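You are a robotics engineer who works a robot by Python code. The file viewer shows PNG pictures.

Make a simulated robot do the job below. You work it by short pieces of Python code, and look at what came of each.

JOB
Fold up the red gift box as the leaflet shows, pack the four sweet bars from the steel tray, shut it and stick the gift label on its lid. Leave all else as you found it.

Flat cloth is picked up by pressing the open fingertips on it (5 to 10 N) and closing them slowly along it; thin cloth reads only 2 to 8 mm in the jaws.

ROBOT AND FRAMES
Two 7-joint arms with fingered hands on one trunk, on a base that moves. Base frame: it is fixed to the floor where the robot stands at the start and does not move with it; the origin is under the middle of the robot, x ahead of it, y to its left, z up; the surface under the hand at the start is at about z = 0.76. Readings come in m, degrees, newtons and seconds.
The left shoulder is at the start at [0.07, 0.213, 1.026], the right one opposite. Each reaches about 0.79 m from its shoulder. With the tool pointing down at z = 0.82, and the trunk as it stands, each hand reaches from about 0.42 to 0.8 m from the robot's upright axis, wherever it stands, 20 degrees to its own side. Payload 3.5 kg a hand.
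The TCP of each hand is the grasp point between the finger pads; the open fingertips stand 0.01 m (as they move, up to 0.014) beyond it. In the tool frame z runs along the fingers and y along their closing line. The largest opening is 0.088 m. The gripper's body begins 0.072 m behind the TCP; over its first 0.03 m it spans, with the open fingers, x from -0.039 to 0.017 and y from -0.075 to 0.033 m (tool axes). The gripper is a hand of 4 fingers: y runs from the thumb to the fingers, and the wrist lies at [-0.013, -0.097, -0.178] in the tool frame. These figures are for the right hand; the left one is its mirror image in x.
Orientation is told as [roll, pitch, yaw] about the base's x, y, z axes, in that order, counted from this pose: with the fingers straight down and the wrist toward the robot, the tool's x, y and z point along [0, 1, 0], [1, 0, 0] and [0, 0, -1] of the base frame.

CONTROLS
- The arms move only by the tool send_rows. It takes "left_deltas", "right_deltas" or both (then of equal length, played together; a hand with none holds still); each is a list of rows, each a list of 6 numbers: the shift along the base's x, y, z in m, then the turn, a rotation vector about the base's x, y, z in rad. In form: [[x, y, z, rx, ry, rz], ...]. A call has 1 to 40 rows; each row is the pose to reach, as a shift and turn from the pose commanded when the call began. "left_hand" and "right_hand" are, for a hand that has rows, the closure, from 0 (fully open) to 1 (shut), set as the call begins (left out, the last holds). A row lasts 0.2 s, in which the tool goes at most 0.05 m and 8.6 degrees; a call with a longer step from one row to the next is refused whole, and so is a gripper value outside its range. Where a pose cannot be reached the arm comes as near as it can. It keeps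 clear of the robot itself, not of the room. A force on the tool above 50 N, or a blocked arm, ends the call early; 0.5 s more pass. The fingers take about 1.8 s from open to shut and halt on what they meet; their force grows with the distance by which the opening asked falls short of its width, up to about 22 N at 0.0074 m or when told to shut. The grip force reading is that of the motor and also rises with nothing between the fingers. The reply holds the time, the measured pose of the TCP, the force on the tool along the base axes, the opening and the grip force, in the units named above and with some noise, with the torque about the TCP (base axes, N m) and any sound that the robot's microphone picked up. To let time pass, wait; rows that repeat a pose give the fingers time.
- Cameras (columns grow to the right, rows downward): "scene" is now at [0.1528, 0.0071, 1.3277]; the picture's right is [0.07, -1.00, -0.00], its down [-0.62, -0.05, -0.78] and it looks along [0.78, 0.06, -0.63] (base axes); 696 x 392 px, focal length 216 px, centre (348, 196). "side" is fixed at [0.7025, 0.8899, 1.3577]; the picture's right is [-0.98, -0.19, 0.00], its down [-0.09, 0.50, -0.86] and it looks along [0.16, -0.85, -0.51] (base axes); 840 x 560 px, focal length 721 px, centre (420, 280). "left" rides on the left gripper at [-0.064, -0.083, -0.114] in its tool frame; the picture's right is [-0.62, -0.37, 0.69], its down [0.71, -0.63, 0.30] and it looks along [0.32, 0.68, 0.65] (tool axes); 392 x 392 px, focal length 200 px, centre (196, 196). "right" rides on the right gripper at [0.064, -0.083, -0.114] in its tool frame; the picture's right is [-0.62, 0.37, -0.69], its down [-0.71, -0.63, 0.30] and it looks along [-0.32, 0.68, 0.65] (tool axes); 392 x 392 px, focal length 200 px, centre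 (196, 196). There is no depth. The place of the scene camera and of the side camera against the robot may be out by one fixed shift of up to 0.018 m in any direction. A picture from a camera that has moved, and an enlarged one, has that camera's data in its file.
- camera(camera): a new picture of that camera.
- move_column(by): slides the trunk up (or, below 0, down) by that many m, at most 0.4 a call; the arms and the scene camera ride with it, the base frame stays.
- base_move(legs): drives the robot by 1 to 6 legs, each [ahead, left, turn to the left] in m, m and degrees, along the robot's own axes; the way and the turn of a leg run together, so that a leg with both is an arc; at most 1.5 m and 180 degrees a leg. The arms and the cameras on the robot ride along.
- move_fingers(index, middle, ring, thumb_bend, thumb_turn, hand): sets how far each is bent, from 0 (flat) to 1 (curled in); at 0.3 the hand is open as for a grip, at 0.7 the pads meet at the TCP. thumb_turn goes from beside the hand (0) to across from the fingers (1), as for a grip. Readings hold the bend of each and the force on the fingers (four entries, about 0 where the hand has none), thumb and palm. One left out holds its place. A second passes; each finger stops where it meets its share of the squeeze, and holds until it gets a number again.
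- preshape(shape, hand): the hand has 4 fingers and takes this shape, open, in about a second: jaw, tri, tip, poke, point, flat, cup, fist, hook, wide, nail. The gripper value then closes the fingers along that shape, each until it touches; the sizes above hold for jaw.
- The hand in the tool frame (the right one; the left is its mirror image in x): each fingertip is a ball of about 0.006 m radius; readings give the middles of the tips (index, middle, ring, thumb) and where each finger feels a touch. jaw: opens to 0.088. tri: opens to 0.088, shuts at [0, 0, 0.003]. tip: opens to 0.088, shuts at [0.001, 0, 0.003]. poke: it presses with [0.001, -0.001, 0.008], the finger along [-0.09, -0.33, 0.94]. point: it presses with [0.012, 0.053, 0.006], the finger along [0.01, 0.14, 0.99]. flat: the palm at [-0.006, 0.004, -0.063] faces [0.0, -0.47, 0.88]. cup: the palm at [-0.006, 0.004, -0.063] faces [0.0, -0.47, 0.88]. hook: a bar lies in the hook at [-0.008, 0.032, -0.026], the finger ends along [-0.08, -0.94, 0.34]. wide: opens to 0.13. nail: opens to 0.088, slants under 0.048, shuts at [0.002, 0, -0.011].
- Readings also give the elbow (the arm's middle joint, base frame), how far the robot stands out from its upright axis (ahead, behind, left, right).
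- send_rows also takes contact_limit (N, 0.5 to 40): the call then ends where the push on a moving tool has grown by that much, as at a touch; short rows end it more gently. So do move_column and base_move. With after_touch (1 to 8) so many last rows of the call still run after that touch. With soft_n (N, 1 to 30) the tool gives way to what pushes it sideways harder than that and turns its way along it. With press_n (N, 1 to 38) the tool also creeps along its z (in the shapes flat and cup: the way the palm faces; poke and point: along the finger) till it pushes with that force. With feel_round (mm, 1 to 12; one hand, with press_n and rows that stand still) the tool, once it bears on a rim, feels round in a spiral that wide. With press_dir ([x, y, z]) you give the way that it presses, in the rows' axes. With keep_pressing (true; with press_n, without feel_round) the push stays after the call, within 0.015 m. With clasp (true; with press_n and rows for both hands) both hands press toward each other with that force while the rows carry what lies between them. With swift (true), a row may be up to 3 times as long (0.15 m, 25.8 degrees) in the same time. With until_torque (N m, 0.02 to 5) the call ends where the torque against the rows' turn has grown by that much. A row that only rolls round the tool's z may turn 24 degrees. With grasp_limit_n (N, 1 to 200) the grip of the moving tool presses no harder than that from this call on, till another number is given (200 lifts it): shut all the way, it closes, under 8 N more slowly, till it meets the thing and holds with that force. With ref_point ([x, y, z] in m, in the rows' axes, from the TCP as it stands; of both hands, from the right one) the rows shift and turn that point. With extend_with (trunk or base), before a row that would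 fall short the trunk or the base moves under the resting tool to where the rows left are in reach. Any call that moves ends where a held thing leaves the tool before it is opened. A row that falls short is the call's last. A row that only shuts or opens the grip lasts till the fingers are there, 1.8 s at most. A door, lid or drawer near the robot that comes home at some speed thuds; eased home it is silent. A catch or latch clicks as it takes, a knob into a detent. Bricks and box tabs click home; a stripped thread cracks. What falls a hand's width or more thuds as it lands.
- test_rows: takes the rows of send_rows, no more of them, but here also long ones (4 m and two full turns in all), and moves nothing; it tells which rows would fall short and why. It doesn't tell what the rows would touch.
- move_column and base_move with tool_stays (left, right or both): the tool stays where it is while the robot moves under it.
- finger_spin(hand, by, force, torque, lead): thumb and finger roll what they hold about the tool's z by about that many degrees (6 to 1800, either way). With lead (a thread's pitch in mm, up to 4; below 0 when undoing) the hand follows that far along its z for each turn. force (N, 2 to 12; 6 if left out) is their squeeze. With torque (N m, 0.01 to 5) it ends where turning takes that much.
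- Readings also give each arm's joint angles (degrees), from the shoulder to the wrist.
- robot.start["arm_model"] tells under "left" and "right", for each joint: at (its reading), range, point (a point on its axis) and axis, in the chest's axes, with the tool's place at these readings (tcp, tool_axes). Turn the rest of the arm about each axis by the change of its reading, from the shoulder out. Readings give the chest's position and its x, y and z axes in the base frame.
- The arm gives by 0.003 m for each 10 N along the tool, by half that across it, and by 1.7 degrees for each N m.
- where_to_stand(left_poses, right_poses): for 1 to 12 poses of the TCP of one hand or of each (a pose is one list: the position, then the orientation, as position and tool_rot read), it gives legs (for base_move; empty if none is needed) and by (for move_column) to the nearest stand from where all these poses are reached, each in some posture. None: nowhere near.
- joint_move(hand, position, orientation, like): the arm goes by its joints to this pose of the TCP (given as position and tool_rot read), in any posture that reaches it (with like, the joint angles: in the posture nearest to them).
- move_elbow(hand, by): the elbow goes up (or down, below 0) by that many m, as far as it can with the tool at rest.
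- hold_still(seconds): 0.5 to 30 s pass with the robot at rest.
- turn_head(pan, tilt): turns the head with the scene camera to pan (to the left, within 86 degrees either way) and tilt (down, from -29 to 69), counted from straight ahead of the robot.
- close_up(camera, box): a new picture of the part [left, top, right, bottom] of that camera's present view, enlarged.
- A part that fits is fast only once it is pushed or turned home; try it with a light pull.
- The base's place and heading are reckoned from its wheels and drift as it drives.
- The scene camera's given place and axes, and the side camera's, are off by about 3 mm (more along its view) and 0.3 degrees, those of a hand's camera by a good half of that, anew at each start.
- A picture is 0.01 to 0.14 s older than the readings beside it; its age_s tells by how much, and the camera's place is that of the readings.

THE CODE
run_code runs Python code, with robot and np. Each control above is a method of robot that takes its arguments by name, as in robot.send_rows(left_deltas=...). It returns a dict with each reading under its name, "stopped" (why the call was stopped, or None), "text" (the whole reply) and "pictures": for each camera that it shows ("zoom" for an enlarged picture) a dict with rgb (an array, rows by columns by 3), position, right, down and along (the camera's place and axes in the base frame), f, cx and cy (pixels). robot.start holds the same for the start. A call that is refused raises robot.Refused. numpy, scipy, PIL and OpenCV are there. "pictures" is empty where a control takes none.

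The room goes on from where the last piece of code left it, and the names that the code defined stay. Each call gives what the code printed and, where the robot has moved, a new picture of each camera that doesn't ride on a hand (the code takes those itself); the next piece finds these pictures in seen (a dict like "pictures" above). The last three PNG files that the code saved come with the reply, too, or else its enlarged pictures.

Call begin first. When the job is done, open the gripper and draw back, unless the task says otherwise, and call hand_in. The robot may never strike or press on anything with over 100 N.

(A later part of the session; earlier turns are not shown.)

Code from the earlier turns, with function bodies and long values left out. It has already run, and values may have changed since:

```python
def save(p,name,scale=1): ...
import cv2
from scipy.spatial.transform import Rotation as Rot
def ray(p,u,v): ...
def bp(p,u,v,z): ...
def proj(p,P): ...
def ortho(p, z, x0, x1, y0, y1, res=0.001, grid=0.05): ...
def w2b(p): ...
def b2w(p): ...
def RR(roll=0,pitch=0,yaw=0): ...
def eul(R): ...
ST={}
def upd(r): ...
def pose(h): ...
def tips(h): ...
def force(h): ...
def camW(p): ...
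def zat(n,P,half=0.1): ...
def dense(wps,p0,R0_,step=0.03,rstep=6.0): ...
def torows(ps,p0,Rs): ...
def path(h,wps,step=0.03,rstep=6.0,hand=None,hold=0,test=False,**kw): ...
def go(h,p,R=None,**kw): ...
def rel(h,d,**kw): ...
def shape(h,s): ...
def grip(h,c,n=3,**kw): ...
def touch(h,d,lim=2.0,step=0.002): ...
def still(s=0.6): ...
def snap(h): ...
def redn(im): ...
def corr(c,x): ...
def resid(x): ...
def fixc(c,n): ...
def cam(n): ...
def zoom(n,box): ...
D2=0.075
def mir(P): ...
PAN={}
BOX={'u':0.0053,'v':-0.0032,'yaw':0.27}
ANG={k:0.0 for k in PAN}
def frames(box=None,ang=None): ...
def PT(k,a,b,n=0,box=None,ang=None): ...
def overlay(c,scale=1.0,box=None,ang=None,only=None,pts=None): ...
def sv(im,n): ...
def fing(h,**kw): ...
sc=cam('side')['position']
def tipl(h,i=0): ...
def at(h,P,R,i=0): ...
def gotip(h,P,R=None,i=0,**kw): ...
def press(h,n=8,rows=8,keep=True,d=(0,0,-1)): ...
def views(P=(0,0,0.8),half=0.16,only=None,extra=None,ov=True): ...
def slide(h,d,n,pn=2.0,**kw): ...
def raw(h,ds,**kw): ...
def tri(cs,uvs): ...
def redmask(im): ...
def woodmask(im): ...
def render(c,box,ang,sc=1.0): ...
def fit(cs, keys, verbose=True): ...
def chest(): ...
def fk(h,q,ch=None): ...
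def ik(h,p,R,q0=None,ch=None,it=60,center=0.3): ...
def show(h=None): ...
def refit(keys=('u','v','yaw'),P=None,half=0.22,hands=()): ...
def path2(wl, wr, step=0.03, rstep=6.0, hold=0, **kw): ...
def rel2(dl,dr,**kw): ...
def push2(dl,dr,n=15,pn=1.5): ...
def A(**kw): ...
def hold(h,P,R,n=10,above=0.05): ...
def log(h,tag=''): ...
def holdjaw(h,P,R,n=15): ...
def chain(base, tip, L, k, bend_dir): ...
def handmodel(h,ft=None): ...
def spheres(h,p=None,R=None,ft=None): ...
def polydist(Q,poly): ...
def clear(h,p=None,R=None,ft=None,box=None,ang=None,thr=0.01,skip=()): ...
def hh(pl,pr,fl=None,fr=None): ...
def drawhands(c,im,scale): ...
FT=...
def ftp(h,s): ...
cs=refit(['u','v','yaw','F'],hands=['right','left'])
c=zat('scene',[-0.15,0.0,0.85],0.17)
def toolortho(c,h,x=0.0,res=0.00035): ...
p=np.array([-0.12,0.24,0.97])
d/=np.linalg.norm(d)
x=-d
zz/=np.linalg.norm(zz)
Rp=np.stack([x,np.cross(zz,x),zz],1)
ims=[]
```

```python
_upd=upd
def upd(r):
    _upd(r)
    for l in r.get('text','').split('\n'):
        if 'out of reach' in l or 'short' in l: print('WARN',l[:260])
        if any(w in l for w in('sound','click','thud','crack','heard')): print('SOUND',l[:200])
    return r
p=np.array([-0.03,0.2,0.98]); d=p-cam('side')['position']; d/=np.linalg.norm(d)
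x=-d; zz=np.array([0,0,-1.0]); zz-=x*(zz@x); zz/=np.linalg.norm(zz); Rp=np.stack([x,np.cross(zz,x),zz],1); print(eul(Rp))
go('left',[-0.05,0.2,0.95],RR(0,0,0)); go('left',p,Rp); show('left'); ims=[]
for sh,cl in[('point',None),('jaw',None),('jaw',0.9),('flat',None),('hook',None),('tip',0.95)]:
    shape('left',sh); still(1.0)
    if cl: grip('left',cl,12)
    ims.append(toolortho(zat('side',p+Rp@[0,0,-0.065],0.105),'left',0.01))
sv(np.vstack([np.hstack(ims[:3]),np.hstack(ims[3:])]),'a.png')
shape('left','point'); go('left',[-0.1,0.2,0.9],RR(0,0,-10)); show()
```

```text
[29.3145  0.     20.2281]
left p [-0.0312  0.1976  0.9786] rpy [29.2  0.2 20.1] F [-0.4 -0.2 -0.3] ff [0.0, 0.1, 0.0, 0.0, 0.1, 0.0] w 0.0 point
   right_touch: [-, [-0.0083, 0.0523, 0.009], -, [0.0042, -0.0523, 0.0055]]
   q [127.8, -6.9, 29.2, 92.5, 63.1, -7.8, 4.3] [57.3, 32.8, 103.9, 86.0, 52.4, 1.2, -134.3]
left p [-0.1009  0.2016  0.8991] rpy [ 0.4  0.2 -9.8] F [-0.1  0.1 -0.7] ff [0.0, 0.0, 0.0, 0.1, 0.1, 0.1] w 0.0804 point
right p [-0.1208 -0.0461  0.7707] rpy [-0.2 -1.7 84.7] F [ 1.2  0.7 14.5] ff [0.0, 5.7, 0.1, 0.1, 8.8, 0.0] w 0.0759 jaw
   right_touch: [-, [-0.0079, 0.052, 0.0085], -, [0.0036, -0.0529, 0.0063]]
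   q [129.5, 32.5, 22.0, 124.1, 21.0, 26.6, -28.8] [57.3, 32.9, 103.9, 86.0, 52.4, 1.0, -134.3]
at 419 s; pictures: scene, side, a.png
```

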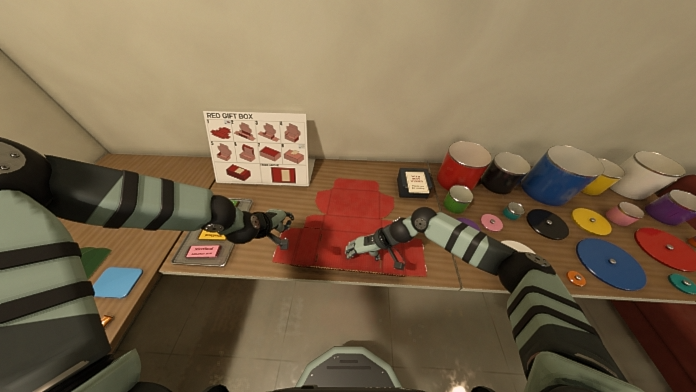

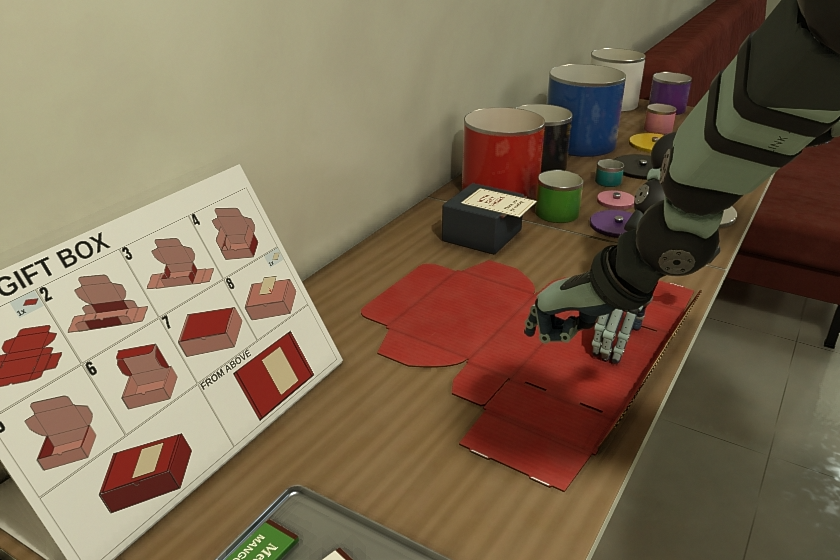

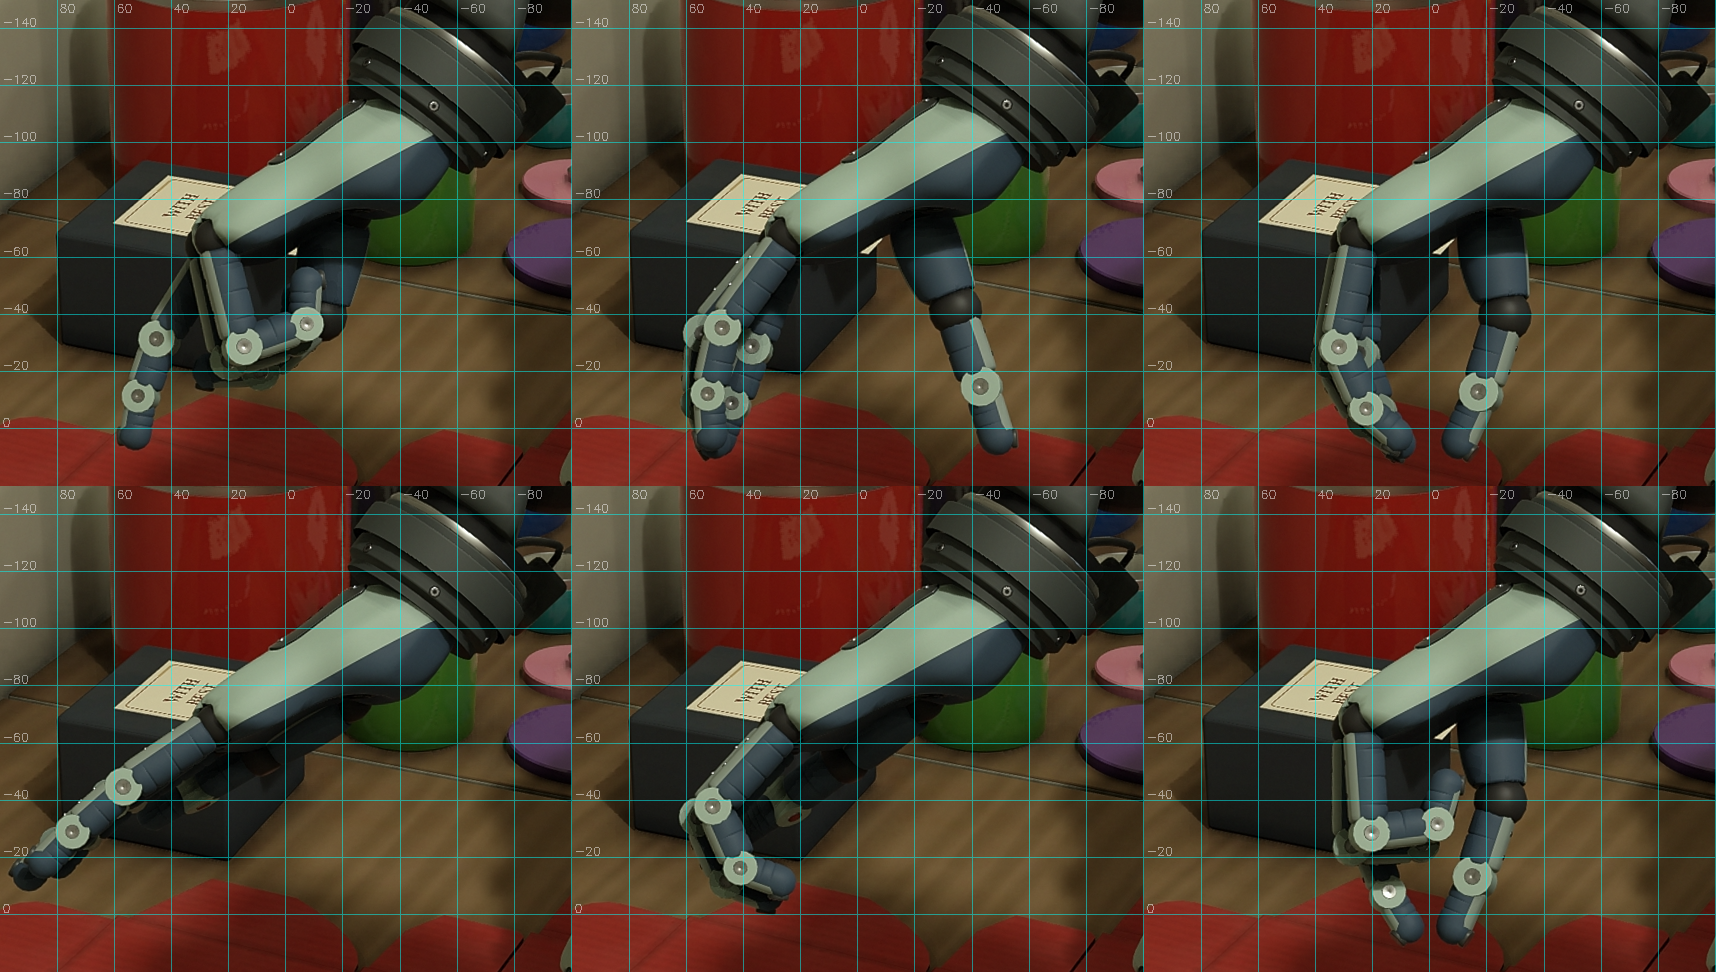

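```python
def handmodel(h,ft=None):
    ft=np.array(ft if ft is not None else ST[h+'_fingertips'],float); s=1 if h=='right' else -1; ft=ft*[s,1,1]; S=[]
    def cap(a,b,r0,r1,n,tag):
        for t in np.linspace(0,1,n): S.append((np.array(a)*(1-t)+np.array(b)*t,r0*(1-t)+r1*t,tag))
    for i,(m,L) in enumerate([((0.009,0.02,-0.065),(0.041,0.0215,0.014)),((-0.009,0.028,-0.065),(0.042,0.025,0.016)),((-0.026,0.025,-0.068),(0.04,0.0235,0.0155))]):
        m=np.array(m); v=ft[i]-m; c=chain(m,ft[i],L,0.75,np.array([0,v[2],-v[1]]))
        nm='imr'[i]; cap(c[0],c[1],.008,.007,5,nm+'1'); cap(c[1],c[2],.007,.0065,4,nm+'2'); cap(c[2],c[3],.0065,.006,3,nm+'3')
    m=np.array([0.003,-0.022,-0.075]); v=ft[3]-m; c=chain(m,ft[3],(0.034,0.029,0.019),1.3,np.array([0.0,-v[2],v[1]]))
    cap(c[0],c[1],.014,.011,4,'t1'); cap(c[1],c[2],.008,.0075,4,'t2'); cap(c[2],c[3],.0075,.0066,3,'t3')
    for x in(0.006,-0.01,-0.028): cap((x,0.02,-0.073),(x*0.6-0.004,-0.036,-0.096),.011,.019,6,'palm')
    cap((-0.012,-0.06,-0.127),(-0.013,-0.097,-0.178),.037,.04,4,'wrist')
    cap((0.02,-0.07,-0.125),(0.066,-0.088,-0.122),.008,.008,4,'cam'); S.append((np.array([0.068,-0.090,-0.120]),0.017,'cam'))
    return np.array([p*[s,1,1] for p,r,t in S]),np.array([r for p,r,t in S]),[t for p,r,t in S]
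def RB(roll=0,pitch=0,yaw=0): return RR(roll,pitch,yaw+BOX['yaw'])
def atf(h,P,R,s,i=0): return (np.asarray(P,float)-R@ftp(h,s)[i],R)
ph=(PT('floor',0.003,-0.02,0.008),RB(0,-1.5,88)); q0=None
print(ik('right',*ph))
for th in(65,90,110,128):
    a=A(F=th); pl=at('left',PT('F',-D2-0.055,0.005+0.018,-0.008,ang=a),RB(0,-20,-25))
    r_=ik('left',*pl,q0); q0=r_[0]
    print(th,clear('left',*pl,ang=a),clear('right',*ph,ang=a),hh(pl,ph),r_[0].round(),round(r_[1],4),round(r_[3]))
```

```text
(array([  85.6709,   21.2139,   54.0163,   80.3773,   15.5312,  -14.8164, -106.125 ]), np.float64(1.7775626050888642e-16), np.float64(2.578893257578881e-14), np.float64(44.21388597707143))
65 {'F': ('i2', -4)} {'floor': ('t3', 0), 'table': ('t3', 3)} ('i3', 'i1', 89) [  52.   44.   52.  129.  -60.   47. -144.] 0.0 15
90 {'F': ('i3', 0)} {'floor': ('t3', 0), 'table': ('t3', 3)} ('i3', 'i1', 66) [  65.   41.   43.  127.  -56.   51. -132.] 0.0 17
110 {'F': ('i3', 0)} {'floor': ('t3', 0), 'table': ('t3', 3)} ('i3', 'i1', 47) [  75.   35.   35.  125.  -53.   52. -118.] 0.0 19
128 {'F': ('i3', 0)} {'floor': ('t3', 0), 'table': ('t3', 3)} ('i3', 'i1', 31) [  80.   31.   30.  121.  -50.   53. -107.] 0.0 23
at 419 s; pictures: none, as the robot has not moved
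```

```python
rel('right',[0,0,0.015]); go('right',ph[0]+[0,0,0.012],ph[1]); touch('right',[0,0,-0.02],3,0.001); press('right',18,8)
cs=refit(['u','v','yaw','F'],hands=['right','left'])
def pf(th,r=0.055,b=0.023,n=-0.008,pit=-20): return at('left',PT('F',-D2-r,b,n,ang=A(F=th)),RB(0,pit,-25))
p,R=pf(60,n=-0.02); path('left',[(p+[0,0.03,0.07],R),(p+[0,0,0.05],R),(p,R)]); show()
path('left',[pf(t) for t in(70,85,100,110,120,128)],step=0.006,hold=2); log('left',128)
ANG['F']=125; cs=refit(['u','v','yaw','F'],hands=['right','left']); sv(overlay(cs[0],1.3),'c.png')
path('left',[pf(t) for t in(115,100,85)]+[pf(80,n=-0.015)],step=0.008); log('left',80)
ANG['F']=88; cs=refit(['u','v','yaw','F'],hands=['right','left']); views((-0.15,0.03,0.79),0.14)
```

```text
stopped: stopped in row 14 (right hand): the force on the tool changed by as much as was asked; the commanded pose now lies on the row's line, as far along as the tool got
fit {'u': -0.0889, 'v': 0.0004, 'yaw': -5.0503, 'F': 72.3303} 10130
left p [-0.2388  0.0689  0.7833] rpy [  0.2 -19.9 -30.1] F [-0.1  0.6  0.2] ff [0.0, 0.0, 0.0, 0.0, 0.1, 0.0] w 0.0804 point
right p [-0.0844 -0.0174  0.7694] rpy [-0.3 -3.1 83.1] F [-2.9 -2.2 16.3] ff [0.0, 13.3, 0.1, 0.1, 4.1, 0.0] w 0.0838 jaw
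   right_touch: [-, [-0.008, 0.0533, 0.0093], -, [0.0004, -0.0539, 0.0028]]
   q [53.0, 41.1, 45.8, 128.0, -67.6, 46.3, -146.4] [60.3, 25.0, 102.2, 73.5, 50.7, -2.4, -135.9]
128 F [-4.4  0.4 -0.2] ff [5.6, 0.0, 0.0, 0.1, 0.0, 0.0] hold [-2.1 -1.8 17.6]
fit {'u': -0.09, 'v': 0.0002, 'yaw': -5.1706, 'F': 123.8202} 10806
80 F [-0.2  0.4  0.6] ff [0.0, 0.1, 0.1, 0.1, 0.1, 0.0] hold [-3.2 -1.6 17.7]
fit {'u': -0.0888, 'v': 0.0007, 'yaw': -5.0156, 'F': 89.9472} 11087
at 438 s; pictures: scene, side, c.png, a.png, b.png
```

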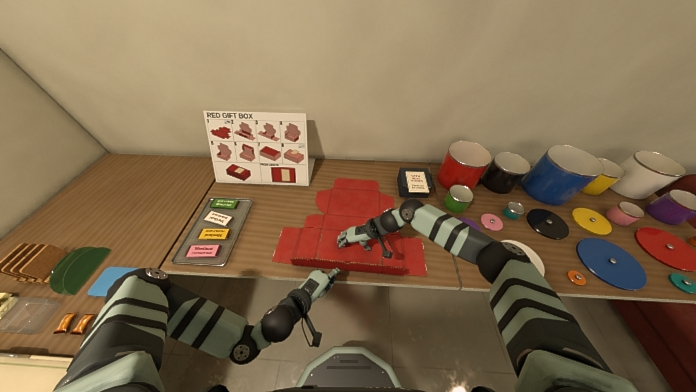

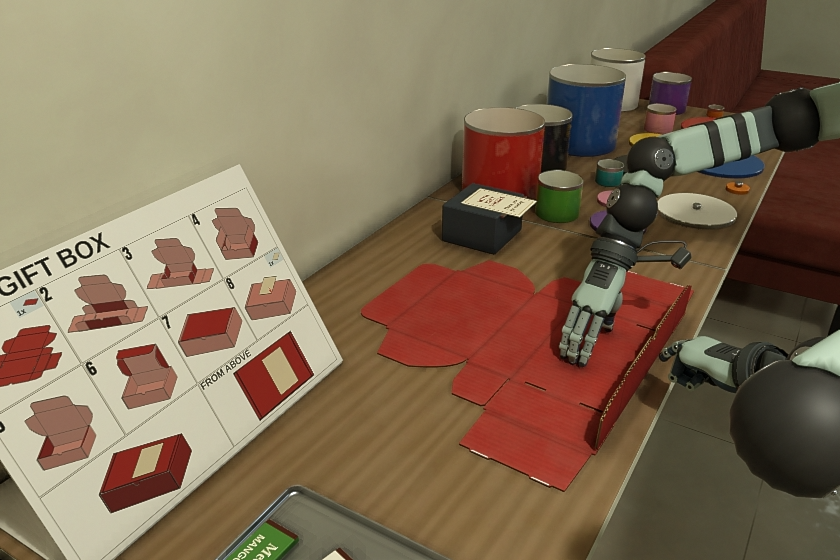

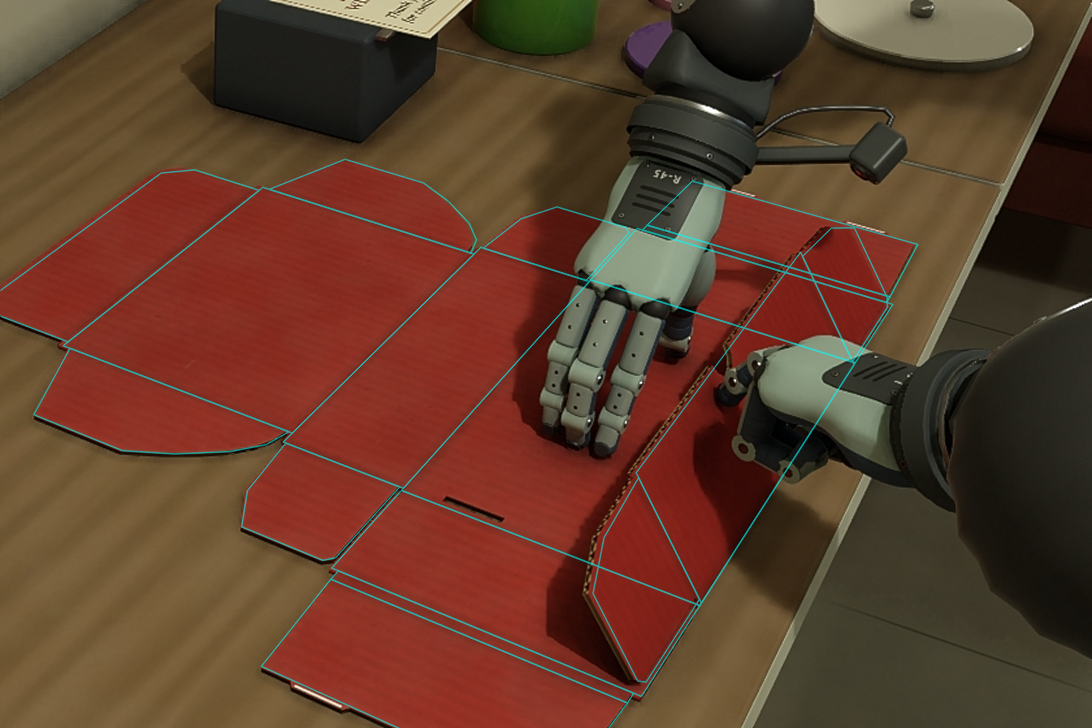

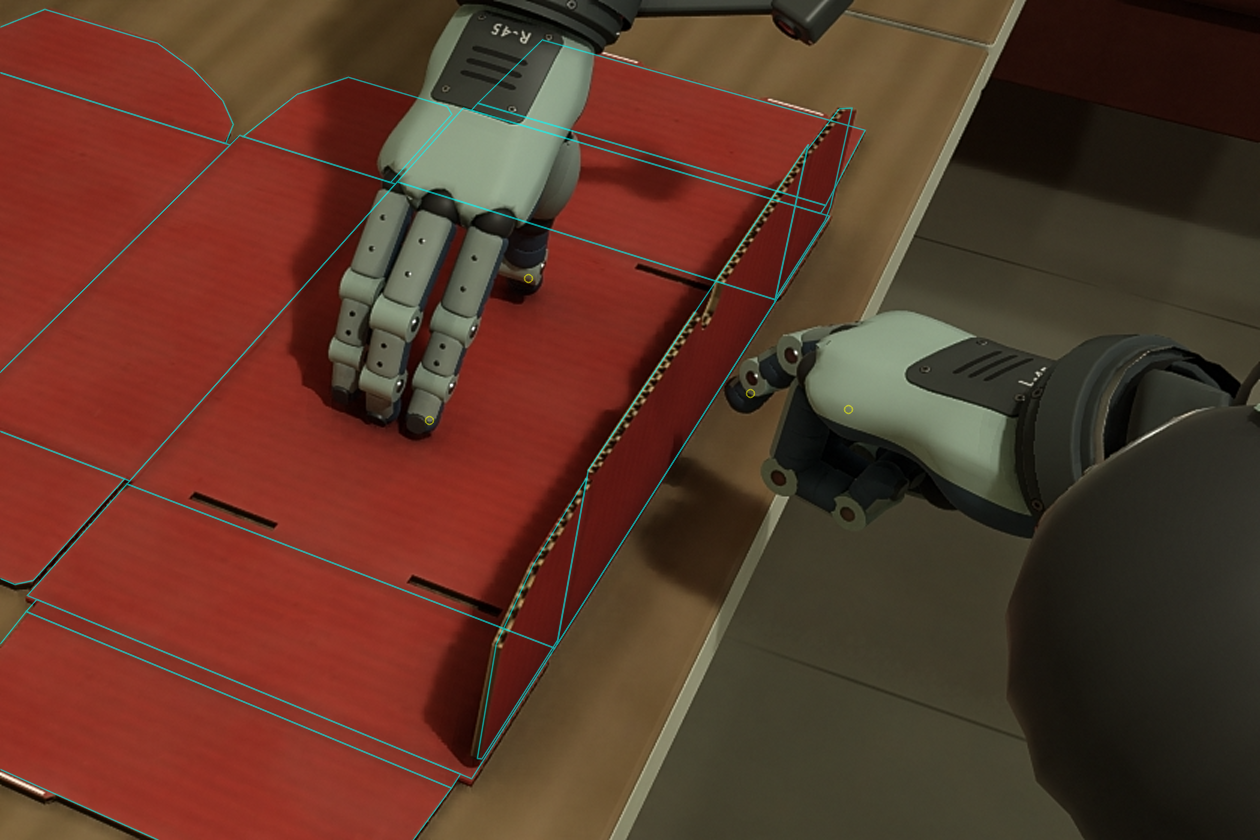

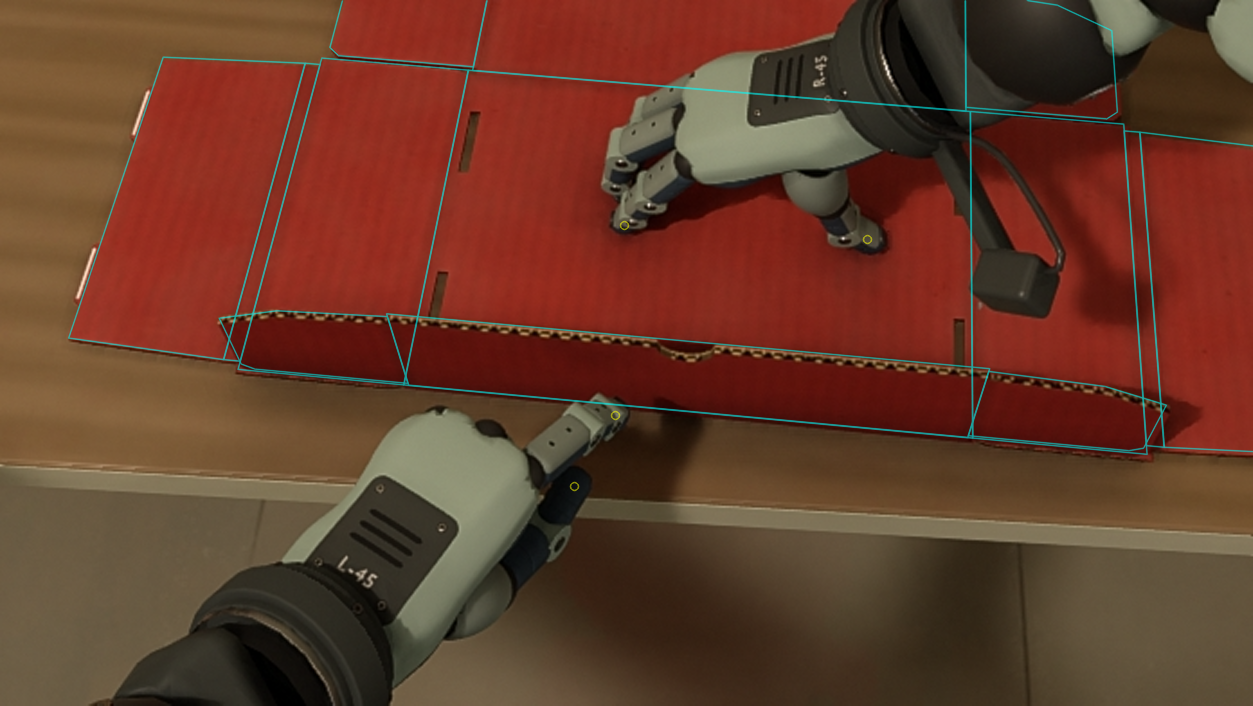

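```python
_frames=frames
def frames(box=None,ang=None):
    box=box or BOX; T=_frames(box,ang); f=box.get('flip',0)
    if f:
        R0_,t0=T['floor']; ax=R0_@[0,1,0]; h=R0_@[D2,0,0]+t0; Q=Rot.from_rotvec(ax*np.radians(f)).as_matrix()
        T={k:(Q@R,Q@(t-h)+h) for k,(R,t) in T.items()}
    return T
def Bx(**kw): b=dict(BOX); b.update(kw); return b
ANG['F']=89
ph=(PT('floor',0.102,-0.045,0.008),RB(0,-1.5,84)); r_=ik('right',*ph); print(r_)
q0=None
def pflip(f): return (PT('F',-D2-0.053,0.055,-0.001,box=Bx(flip=f)),RB(0,-8+f*0.85,0))
for f in(0,15,30,45,60,68):
    b=Bx(flip=f); a=A(B=f); pl=pflip(f); r_=ik('left',*pl,q0); q0=r_[0]
    print(f,pl[0],clear('left',*pl,ftp('left','shut'),b,a),clear('right',*ph,None,b,a),hh(pl,ph,ftp('left','shut')),r_[0].round(),round(r_[1],4),round(r_[3]))
```

```text
(array([ 82.5488,  10.9682,  46.6248,  47.428 ,   8.0401, -36.606 , -99.9071]), np.float64(1.7402657376242655e-16), np.float64(1.7717189334732072e-14), np.float64(33.968200372565384))
0 [-0.1607  0.0622  0.816 ] {'F': ('r3', 0)} {'B': ('m3', 0), 'eBR': ('t3', 10), 'lid': ('r3', 9), 'table': ('m3', 4)} ('m1', 'i1', 149) [  35.   37.  103.  124.   -7.   82. -111.] 0.0 20
15 [-0.1418  0.0605  0.8535] {'F': ('t3', 0)} {'B': ('m3', 0), 'eBR': ('t3', 10), 'lid': ('r3', 9), 'table': ('m3', 4)} ('i1', 'palm', 132) [  19.   15.  135.  120.  -22.   98. -159.] 0.0 12
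30 [-0.114   0.0581  0.8848] {'F': ('t3', 0)} {'B': ('m3', 0), 'eBR': ('t3', 10), 'lid': ('r3', 9), 'table': ('m3', 4)} ('i1', 'palm', 114) [  27.    3.  146.  107.  -21.  113. -171.] 0.0 1
45 [-0.079   0.055   0.9079] {'F': ('t3', -1)} {'B': ('m3', 0), 'eBR': ('t3', 10), 'eFR': ('cam', 9), 'lid': ('r3', 9), 'table': ('m3', 4)} ('i1', 'palm', 99) [  39.   -6.  147.   87.  -19.  115. -172.] 0.0313 0
60 [-0.0393  0.0515  0.9211] {'F': ('t3', -1)} {'floor': ('cam', 7), 'F': ('cam', 6), 'B': ('m3', 0), 'eBR': ('t3', 10), 'eFR': ('cam', -1), 'SR': ('cam', 2), 'lid': ('r3', 9), 'table': ('m3', 4)} ('i2', 'palm', 89) [  54.  -12.  147.   58.  -16.  115. -172.] 0.0297 0
68 [-0.0171  0.0496  0.9237] {'F': ('t3', -1)} {'floor': ('cam', -3), 'F': ('wrist', -8), 'B': ('m3', 0), 'eBR': ('t3', 10), 'eFR': ('wrist', -12), 'SR': ('cam', -17), 'lid': ('r3', 9), 'table': ('m3', 4)} ('i2', 'palm', 86) [  71.  -16.  147.   25.  -12.  108. -172.] 0.0336 0
at 438 s; pictures: none, as the robot has not moved
```

```python
FT['flat']=[[0.0102,0.0812,-0.0214],[-0.009,0.0889,-0.0155],[-0.0271,0.0822,-0.0195],[0.0331,0.0478,-0.0393]]
def Rv(deg): return Rot.from_rotvec(Rot.from_euler('z',BOX['yaw'],degrees=True).apply([0,1,0])*np.radians(deg)).as_matrix()
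def pback(th,r=0.10,b=-0.085,yaw=88,pit=-18,k=0.7):
    a=A(B=th); rho=-k*max(0,th-15)
    return atf('right',PT('lid',D2+r,b,-0.010,ang=a),Rv(rho)@RB(0,pit,yaw),'flat',0)
def mkch(du,dv,psi,dz):
    cp,C=chest(); return cp+[du,dv,dz],Rot.from_euler('z',psi,degrees=True).as_matrix()@C
pl=(PT('floor',-0.068,-0.04,0.014),RB(0,7,-10))
print(clear('left',*pl,ftp('left','jaw')))
for th in(20,40,60,90,110,125):
    pr=pback(th); print(th,clear('right',*pr,ftp('right','flat'),ang=A(B=th),thr=0.005),clear('left',*pl,ftp('left','jaw'),ang=A(B=th,lid=8)),hh(pl,pr,ftp('left','jaw'),ftp('right','flat')))
for st in[(0,0,0,0),(0,0,0,-0.1),(0.08,0,0,-0.1),(0.08,0,0,0),(0.06,0,20,-0.05),(0.08,-0.1,20,-0.08),(0.1,0,10,-0.08)]:
    ch=mkch(*st); out=[]; q=np.array(ST['right_joint angles'])
    for th in(15,40,60,90,110,125):
        q,e1,e2,m=ik('right',*pback(th),q,ch); out.append((round(e1,3),round(m)))
    ql,e1,e2,m=ik('left',*pl,[110,10,20,120,0,30,-20],ch)
    print(st,out,q.round(),'L',ql.round(),round(e1,3),round(m))
```

```text
{'floor': ('m3', -1), 'F': ('t1', 3), 'table': ('m3', 2)}
20 {'lid': ('i2', -6), 'fR': ('r2', -7)} {'floor': ('m3', -1), 'F': ('t1', 3), 'table': ('m3', 2)} ('m1', 't3', 159)
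40 {'lid': ('m2', -7), 'fR': ('r1', -8)} {'floor': ('m3', -1), 'F': ('t1', 3), 'table': ('m3', 2)} ('m1', 't3', 146)
60 {'lid': ('i2', -7), 'fR': ('palm', -11)} {'floor': ('m3', -1), 'F': ('t1', 3), 'table': ('m3', 2)} ('m1', 't3', 130)
90 {'lid': ('i2', -8), 'fR': ('m1', -9)} {'floor': ('m3', -1), 'F': ('t1', 3), 'table': ('m3', 2)} ('m1', 't3', 101)
110 {'lid': ('i2', -7), 'fR': ('palm', -11)} {'floor': ('m3', -1), 'F': ('t1', 3), 'table': ('m3', 2)} ('m1', 'i3', 76)
125 {'lid': ('i2', -6), 'fR': ('palm', -10)} {'floor': ('m3', -1), 'F': ('t1', 3), 'T': ('wrist', -6), 'table': ('m3', 2)} ('m1', 'i3', 56)
(0, 0, 0, 0) [(np.float64(0.06), 3), (np.float64(0.013), 3), (np.float64(0.0), 34), (np.float64(0.0), 25), (np.float64(0.0), 17), (np.float64(0.0), 4)] [  81.   35.   17.   83.  -72.    3. -168.] L [ 88.   1.  59.  99.  55.  36. -10.] 0.0 24
(0, 0, 0, -0.1) [(np.float64(0.026), 6), (np.float64(0.0), 32), (np.float64(0.0), 38), (np.float64(0.0), 29), (np.float64(0.0), 22), (np.float64(0.0), 3)] [ 105.   39.    8.  103.  -67.    4. -169.] L [110.  -1.  59. 111.  56.  22.   4.] 0.0 22
(0.08, 0, 0, -0.1) [(np.float64(0.0), 52), (np.float64(0.0), 50), (np.float64(0.0), 38), (np.float64(0.0), 27), (np.float64(0.0), 4), (np.float64(0.008), 0)] [ 106.   38.   -5.  121.  -80.    5. -172.] L [114. -10.  60. 125.  63.  25.  27.] 0.0 13
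(0.08, 0, 0, 0) [(np.float64(0.002), 9), (np.float64(0.0), 38), (np.float64(0.0), 33), (np.float64(0.0), 22), (np.float64(0.0), 1), (np.float64(0.017), 0)] [  82.   34.    4.  100.  -84.    7. -172.] L [ 90.  -8.  55. 112.  64.  42.  15.] 0.0 15
(0.06, 0, 20, -0.05) [(np.float64(0.0), 58), (np.float64(0.0), 46), (np.float64(0.0), 32), (np.float64(0.0), 18), (np.float64(0.003), 0), (np.float64(0.02), 0)] [  96.   65.   -9.  118.  -84.   -4. -172.] L [ 89. -16.  70.  99.  65.  33. -12.] 0.0 7
(0.08, -0.1, 20, -0.08) [(np.float64(0.0), 59), (np.float64(0.0), 46), (np.float64(0.0), 34), (np.float64(0.0), 13), (np.float64(0.01), 0), (np.float64(0.022), 0)] [  86.   68.   18.  136.  -70.    9. -172.] L [104.  -1.  62. 121.  55.  32.  -8.] 0.0 22
(0.1, 0, 10, -0.08) [(np.float64(0.0), 60), (np.float64(0.0), 52), (np.float64(0.0), 34), (np.float64(0.0), 17), (np.float64(0.005), 0), (np.float64(0.015), 0)] [ 104.   57.  -10.  128.  -79.   -3. -172.] L [106. -17.  65. 118.  66.  29.  19.] 0.0 6
at 438 s; pictures: none, as the robot has not moved
```

```python
ch=mkch(0,0,0,-0.1)
def minclear(h,p,R,ft,box=None,ang=None,skip=()):
    c=clear(h,p,R,ft,box,ang,thr=0.05,skip=skip); 
    if not c: return 50,None
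    k=min(c,key=lambda k:c[k][1]); return c[k][1],(k,c[k][0])
import itertools
for sh,ths,rs in[('point',(35,55,75,90,110,125),(0.058,0.08))]:
  for th in ths:
    best=[]
    for r,yaw,pit,rho in itertools.product(rs,(80,90,100,110),(-40,-25,-10,5),(0,-20,-40)):
        a=A(B=th); k='B' if r<0.067 else 'lid'; R=Rv(rho)@RB(0,pit,yaw)
        pr=atf('right',PT(k,D2+r,-0.085,-0.008,ang=a),R,sh,0)
        d,w=minclear('right',*pr,ftp('right',sh),None,a,skip=('i3',))
        if d<-2: continue
        q,e1,e2,m=ik('right',*pr,[90,30,20,90,-30,0,-100],ch,it=30)
        if e1<0.002 and m>8: best.append((d,r,yaw,pit,rho,round(m),w))
    best.sort(key=lambda x:-x[0]); print(sh,th,len(best)); 
    for b in best[:6]: print('   ',b)
```

```text
point 35 25
    (-1, 0.058, 80, 5, -20, 43, ('B', 'i2'))
    (-1, 0.058, 80, 5, -40, 44, ('B', 'i2'))
    (-1, 0.058, 90, 5, -20, 40, ('B', 'i2'))
    (-1, 0.058, 90, 5, -40, 40, ('B', 'i2'))
    (-1, 0.058, 100, -10, -40, 42, ('B', 'i2'))
    (-1, 0.058, 100, 5, -20, 36, ('B', 'i2'))
point 55 10
    (-1, 0.058, 80, 5, -40, 42, ('B', 'i2'))
    (-1, 0.058, 90, 5, -40, 41, ('B', 'i2'))
    (-1, 0.058, 100, 5, -40, 37, ('B', 'i2'))
    (-1, 0.058, 110, 5, -40, 33, ('B', 'i2'))
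    (-1, 0.08, 80, 5, -40, 44, ('lid', 'i2'))
    (-1, 0.08, 90, 5, -40, 42, ('lid', 'i2'))
point 75 0
point 90 15
    (2, 0.08, 110, -25, 0, 9, ('lid', 'i2'))
    (1, 0.058, 100, -40, 0, 18, ('lid', 'i2'))
    (1, 0.058, 100, -25, 0, 36, ('lid', 'i2'))
    (1, 0.058, 110, -10, 0, 31, ('lid', 'i2'))
    (1, 0.08, 100, -40, 0, 27, ('lid', 'i2'))
    (1, 0.08, 100, -25, 0, 40, ('lid', 'i2'))
point 110 40
    (6, 0.058, 110, -25, 0, 29, ('B', 'i2'))
    (6, 0.08, 110, -40, 0, 16, ('lid', 'i2'))
    (6, 0.08, 110, -25, 0, 33, ('lid', 'i2'))
    (5, 0.058, 100, -25, 0, 46, ('B', 'i2'))
    (5, 0.058, 100, -10, 0, 47, ('B', 'i2'))
    (5, 0.058, 110, -10, 0, 43, ('lid', 'i2'))
point 125 61
    (9, 0.058, 110, -25, 0, 34, ('B', 'i2'))
    (9, 0.08, 110, -25, 0, 40, ('lid', 'i2'))
    (8, 0.058, 90, 5, 0, 42, ('B', 'i2'))
    (8, 0.058, 100, -10, 0, 47, ('B', 'i2'))
    (8, 0.058, 100, 5, 0, 39, ('B', 'i2'))
    (8, 0.058, 110, -10, 0, 44, ('B', 'i2'))
at 438 s; pictures: none, as the robot has not moved
```

```python
rel('right',[0,0,0.03]); 
path('left',[(pose('left')[0]+[-0.01,0.03,0.09],None),([-0.12,0.27,0.9],RR(0,-10,-50))])
go('right',[-0.12,-0.04,0.89],RR(0,0,45))
r=upd(robot.move_column(by=-0.09,tool_stays='both')); show()
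shape('left','flat')
go('right',PT('F',-D2-0.12,0.04,-0.001),RB(0,0,5)); grip('right',0.55,6)
cs=refit(['u','v','yaw','F'],hands=['right','left']); show(); views((-0.1,0.03,0.8),0.18,extra=['left','right'])
```

```text
WARN left hand out of reach, approached as far as the arm can: row 4 (row 4: joint 4 at its end (1 is at the shoulder); short by 0.025 m and 0.0 degrees)
WARN left hand out of reach, approached as far as the arm can: row 1
left p [-0.2307  0.0907  0.8594] rpy [ -0.  -19.8 -30. ] F [ 0.6 -0.6 -0.5] ff [0.0, 0.1, 0.0, 0.0, 0.0, 0.1] w 0.0804 point
right p [-0.1202 -0.0383  0.8906] rpy [-0.2 -0.2 45.5] F [ 0.7 -0.1 -0.8] ff [0.0, 0.1, 0.0, 0.0, 0.1, 0.0] w 0.0858 jaw
   left hand out of reach, approached as far as the arm can: row 1
   q [75.9, 37.6, 24.7, 143.9, -83.8, 51.5, -149.5] [65.5, 35.7, 111.7, 114.1, 67.2, 31.0, -74.0]
fit {'u': -0.0893, 'v': 0.0004, 'yaw': -5.1114, 'F': 90.5208} 8042
left p [-0.2296  0.0922  0.8576] rpy [ -0.4 -19.6 -29.4] F [ 2.2  2.3 -2.6] ff [0.1, 0.0, 0.0, 0.0, 0.1, 0.0] w 0.0807 flat
right p [-0.1631  0.0467  0.8818] rpy [-0.1  0.4 -0. ] F [-2.3 -2.5  1.7] ff [0.0, 0.1, 0.0, 0.0, 0.0, 0.0] w 0.0391 jaw
   left_touch: [[-0.0146, 0.0683, -0.0388], -, -, -]
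   right_touch: [-, -, -, [0.0069, -0.0319, -0.0333]]
   q [76.6, 37.2, 24.2, 144.1, -84.1, 52.1, -148.8] [100.0, -7.0, 70.7, 108.3, 84.1, 30.0, 28.4]
at 450 s; pictures: scene, side, a.png, b.png, c.png
```

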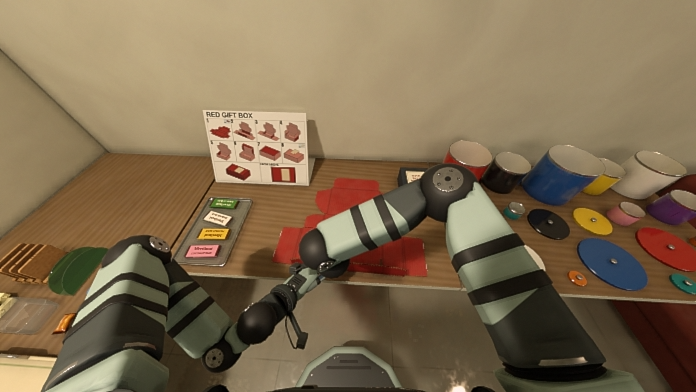

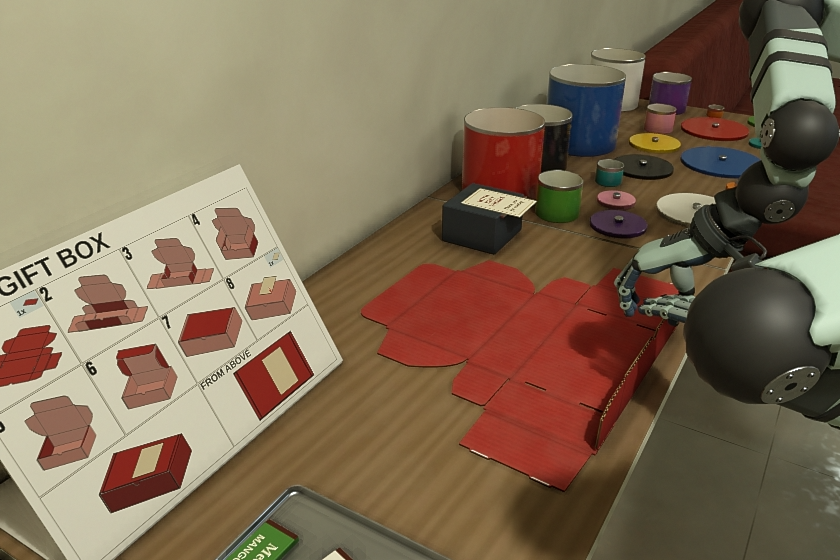

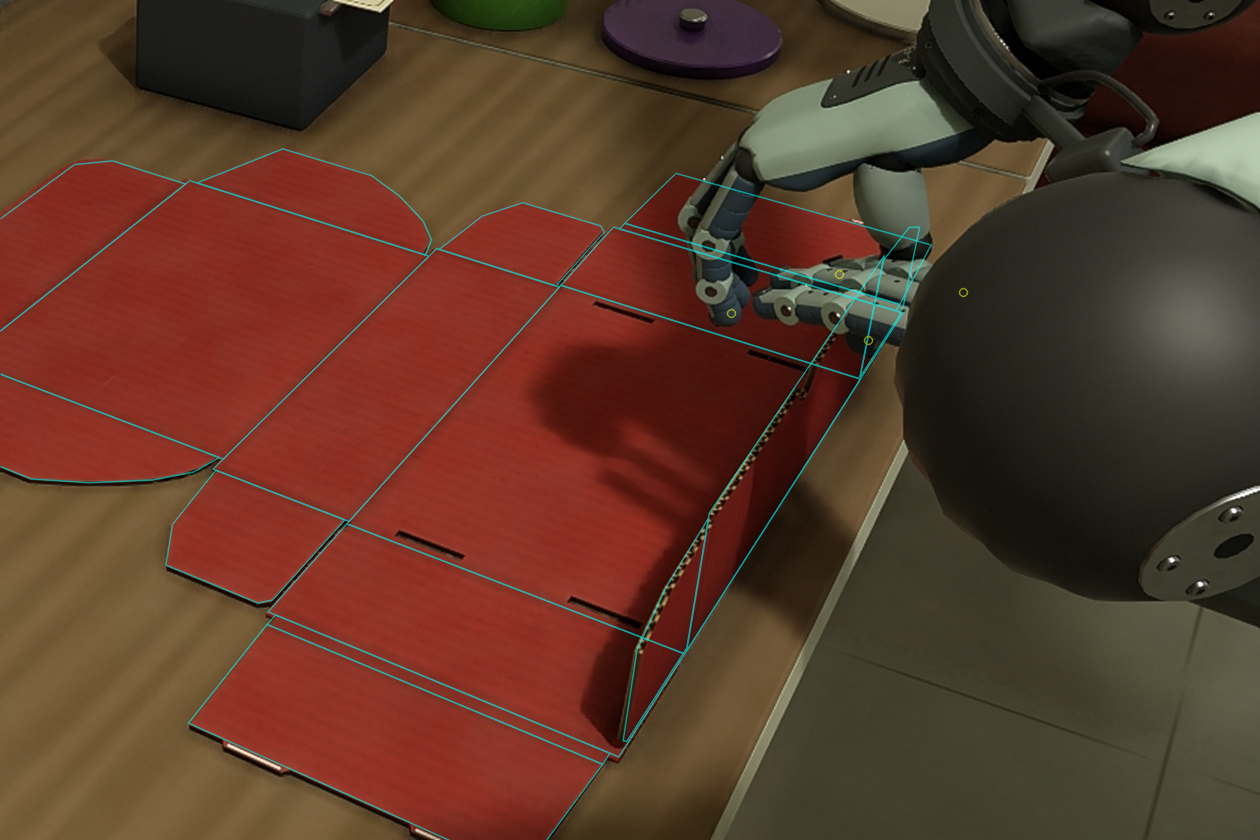

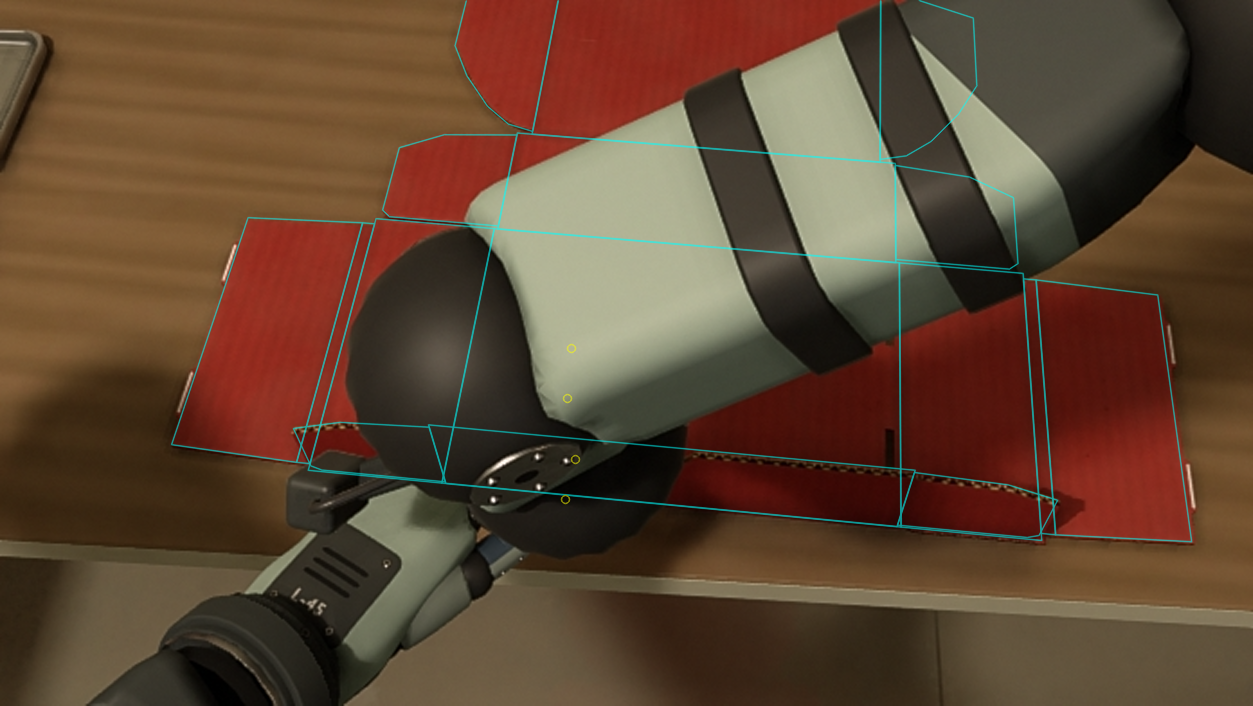

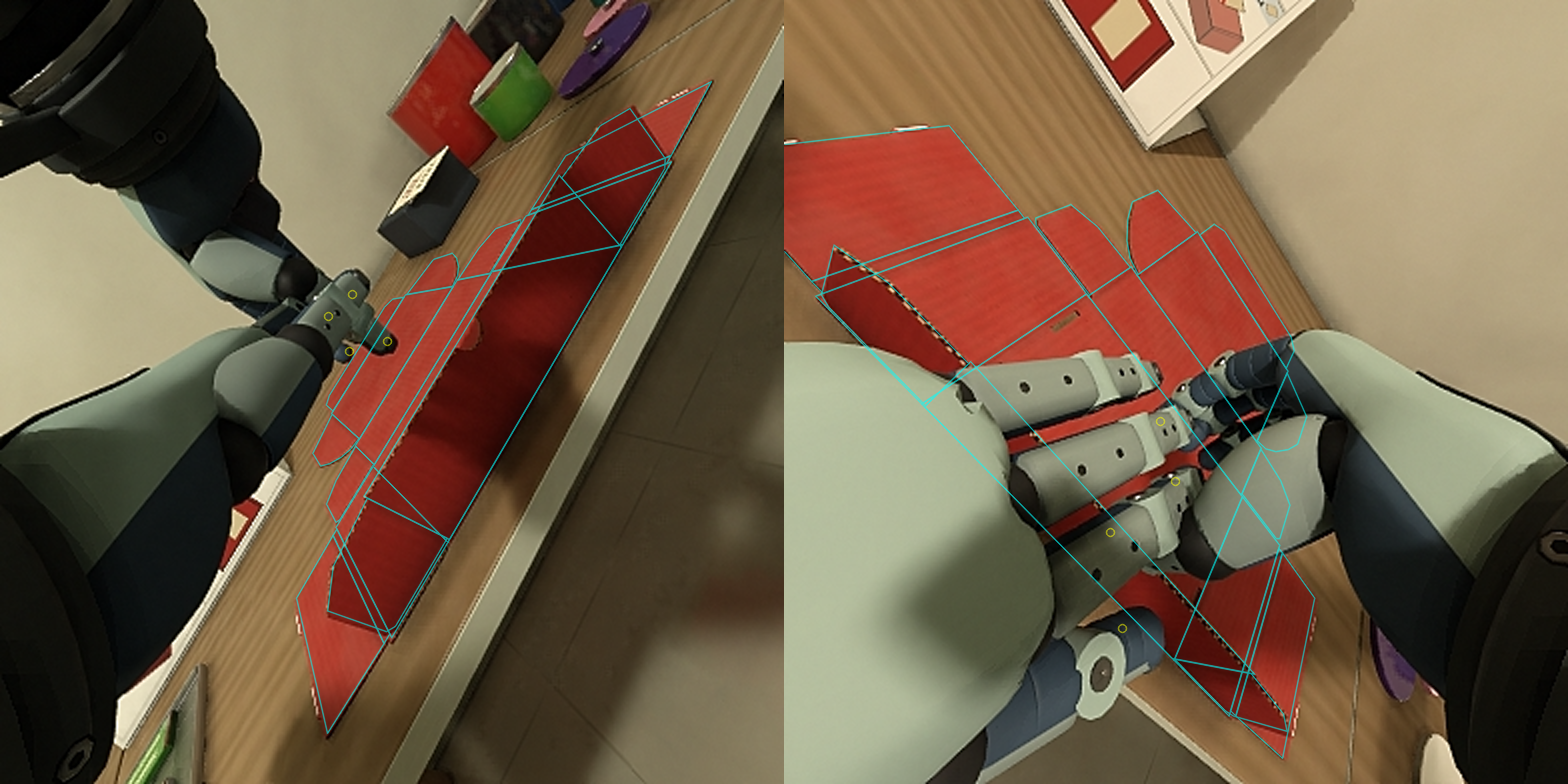

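```python
class Short(Exception): pass
def path(h,wps,step=0.03,rstep=6.0,hand=None,hold=0,test=False,check=True,**kw):
    p0,Rs=pose(h); ps=dense(wps,p0,Rs,step,rstep); ps+= [ps[-1]]*hold
    if test or check:
        k=max(1,int(np.ceil(len(ps)/40))); pt=ps[::-1][::k][::-1]
        r=robot.test_rows(**{h+'_deltas':torows(pt,p0,Rs)})
        if test: print(r['text']); return r
        if 'every row is in reach' not in r['text']: raise Short(r['text'][:600])
    while ps:
        ch,ps=ps[:40],ps[40:]
        a={h+'_deltas':torows(ch,p0,Rs)}
        if hand is not None: a[h+'_hand']=hand
        r=upd(robot.send_rows(**a,**kw))
        if 'out of reach' in r['text']: raise Short(r['text'][-900:])
        if r['stopped']: print('stopped:',r['stopped'][:90]); break
        p0,Rs=ch[-1]
    return r
print(ST['chest position'])
rel('right',[-0.004,-0.03,0.02],step=0.01,check=False); show()
go('right',[-0.14,-0.08,0.9],RR(0,0,20)); show()
go('left',[-0.15,0.12,0.88],RR(0,-10,-30),test=True)
```

```text
[0.1543, 0.1815, 1.1743]
left p [-0.2301  0.0911  0.8588] rpy [ -0.1 -20.  -30. ] F [-0.7 -0.4 -0.1] ff [0.0, 0.0, 0.0, 0.0, 0.1, 0.0] w 0.0 flat
right p [-0.1664  0.0188  0.9049] rpy [-0.1  0.5 -0.3] F [-0.2  0.   0.7] ff [0.1, 0.1, 0.0, 0.0, 0.0, 0.1] w 0.0392 jaw
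   q [76.5, 37.2, 24.2, 144.1, -84.2, 51.7, -149.4] [109.0, -4.0, 66.7, 117.1, 78.8, 25.5, 32.5]
left p [-0.2299  0.0911  0.8586] rpy [ -0.1 -19.9 -30. ] F [-0.1  0.4  0. ] ff [0.0, 0.2, 0.0, 0.1, 0.0, 0.1] w 0.0 flat
right p [-0.1396 -0.0789  0.8978] rpy [-0.1 -0.2 20. ] F [-0.1  0.4  0.4] ff [0.0, 0.0, 0.0, 0.1, 0.0, 0.0] w 0.0392 jaw
   q [76.4, 37.2, 24.2, 144.1, -84.2, 51.6, -149.4] [111.6, 28.5, 55.0, 127.9, 48.0, 34.8, -19.7]
every row is in reach
left fingertips at the last pose, as now bent (base frame): [[0.636, 0.104, 0.915], [0.656, 0.111, 0.913], [0.664, 0.129, 0.915], [0.594, 0.115, 0.927]]
at 453 s; pictures: scene, side
```

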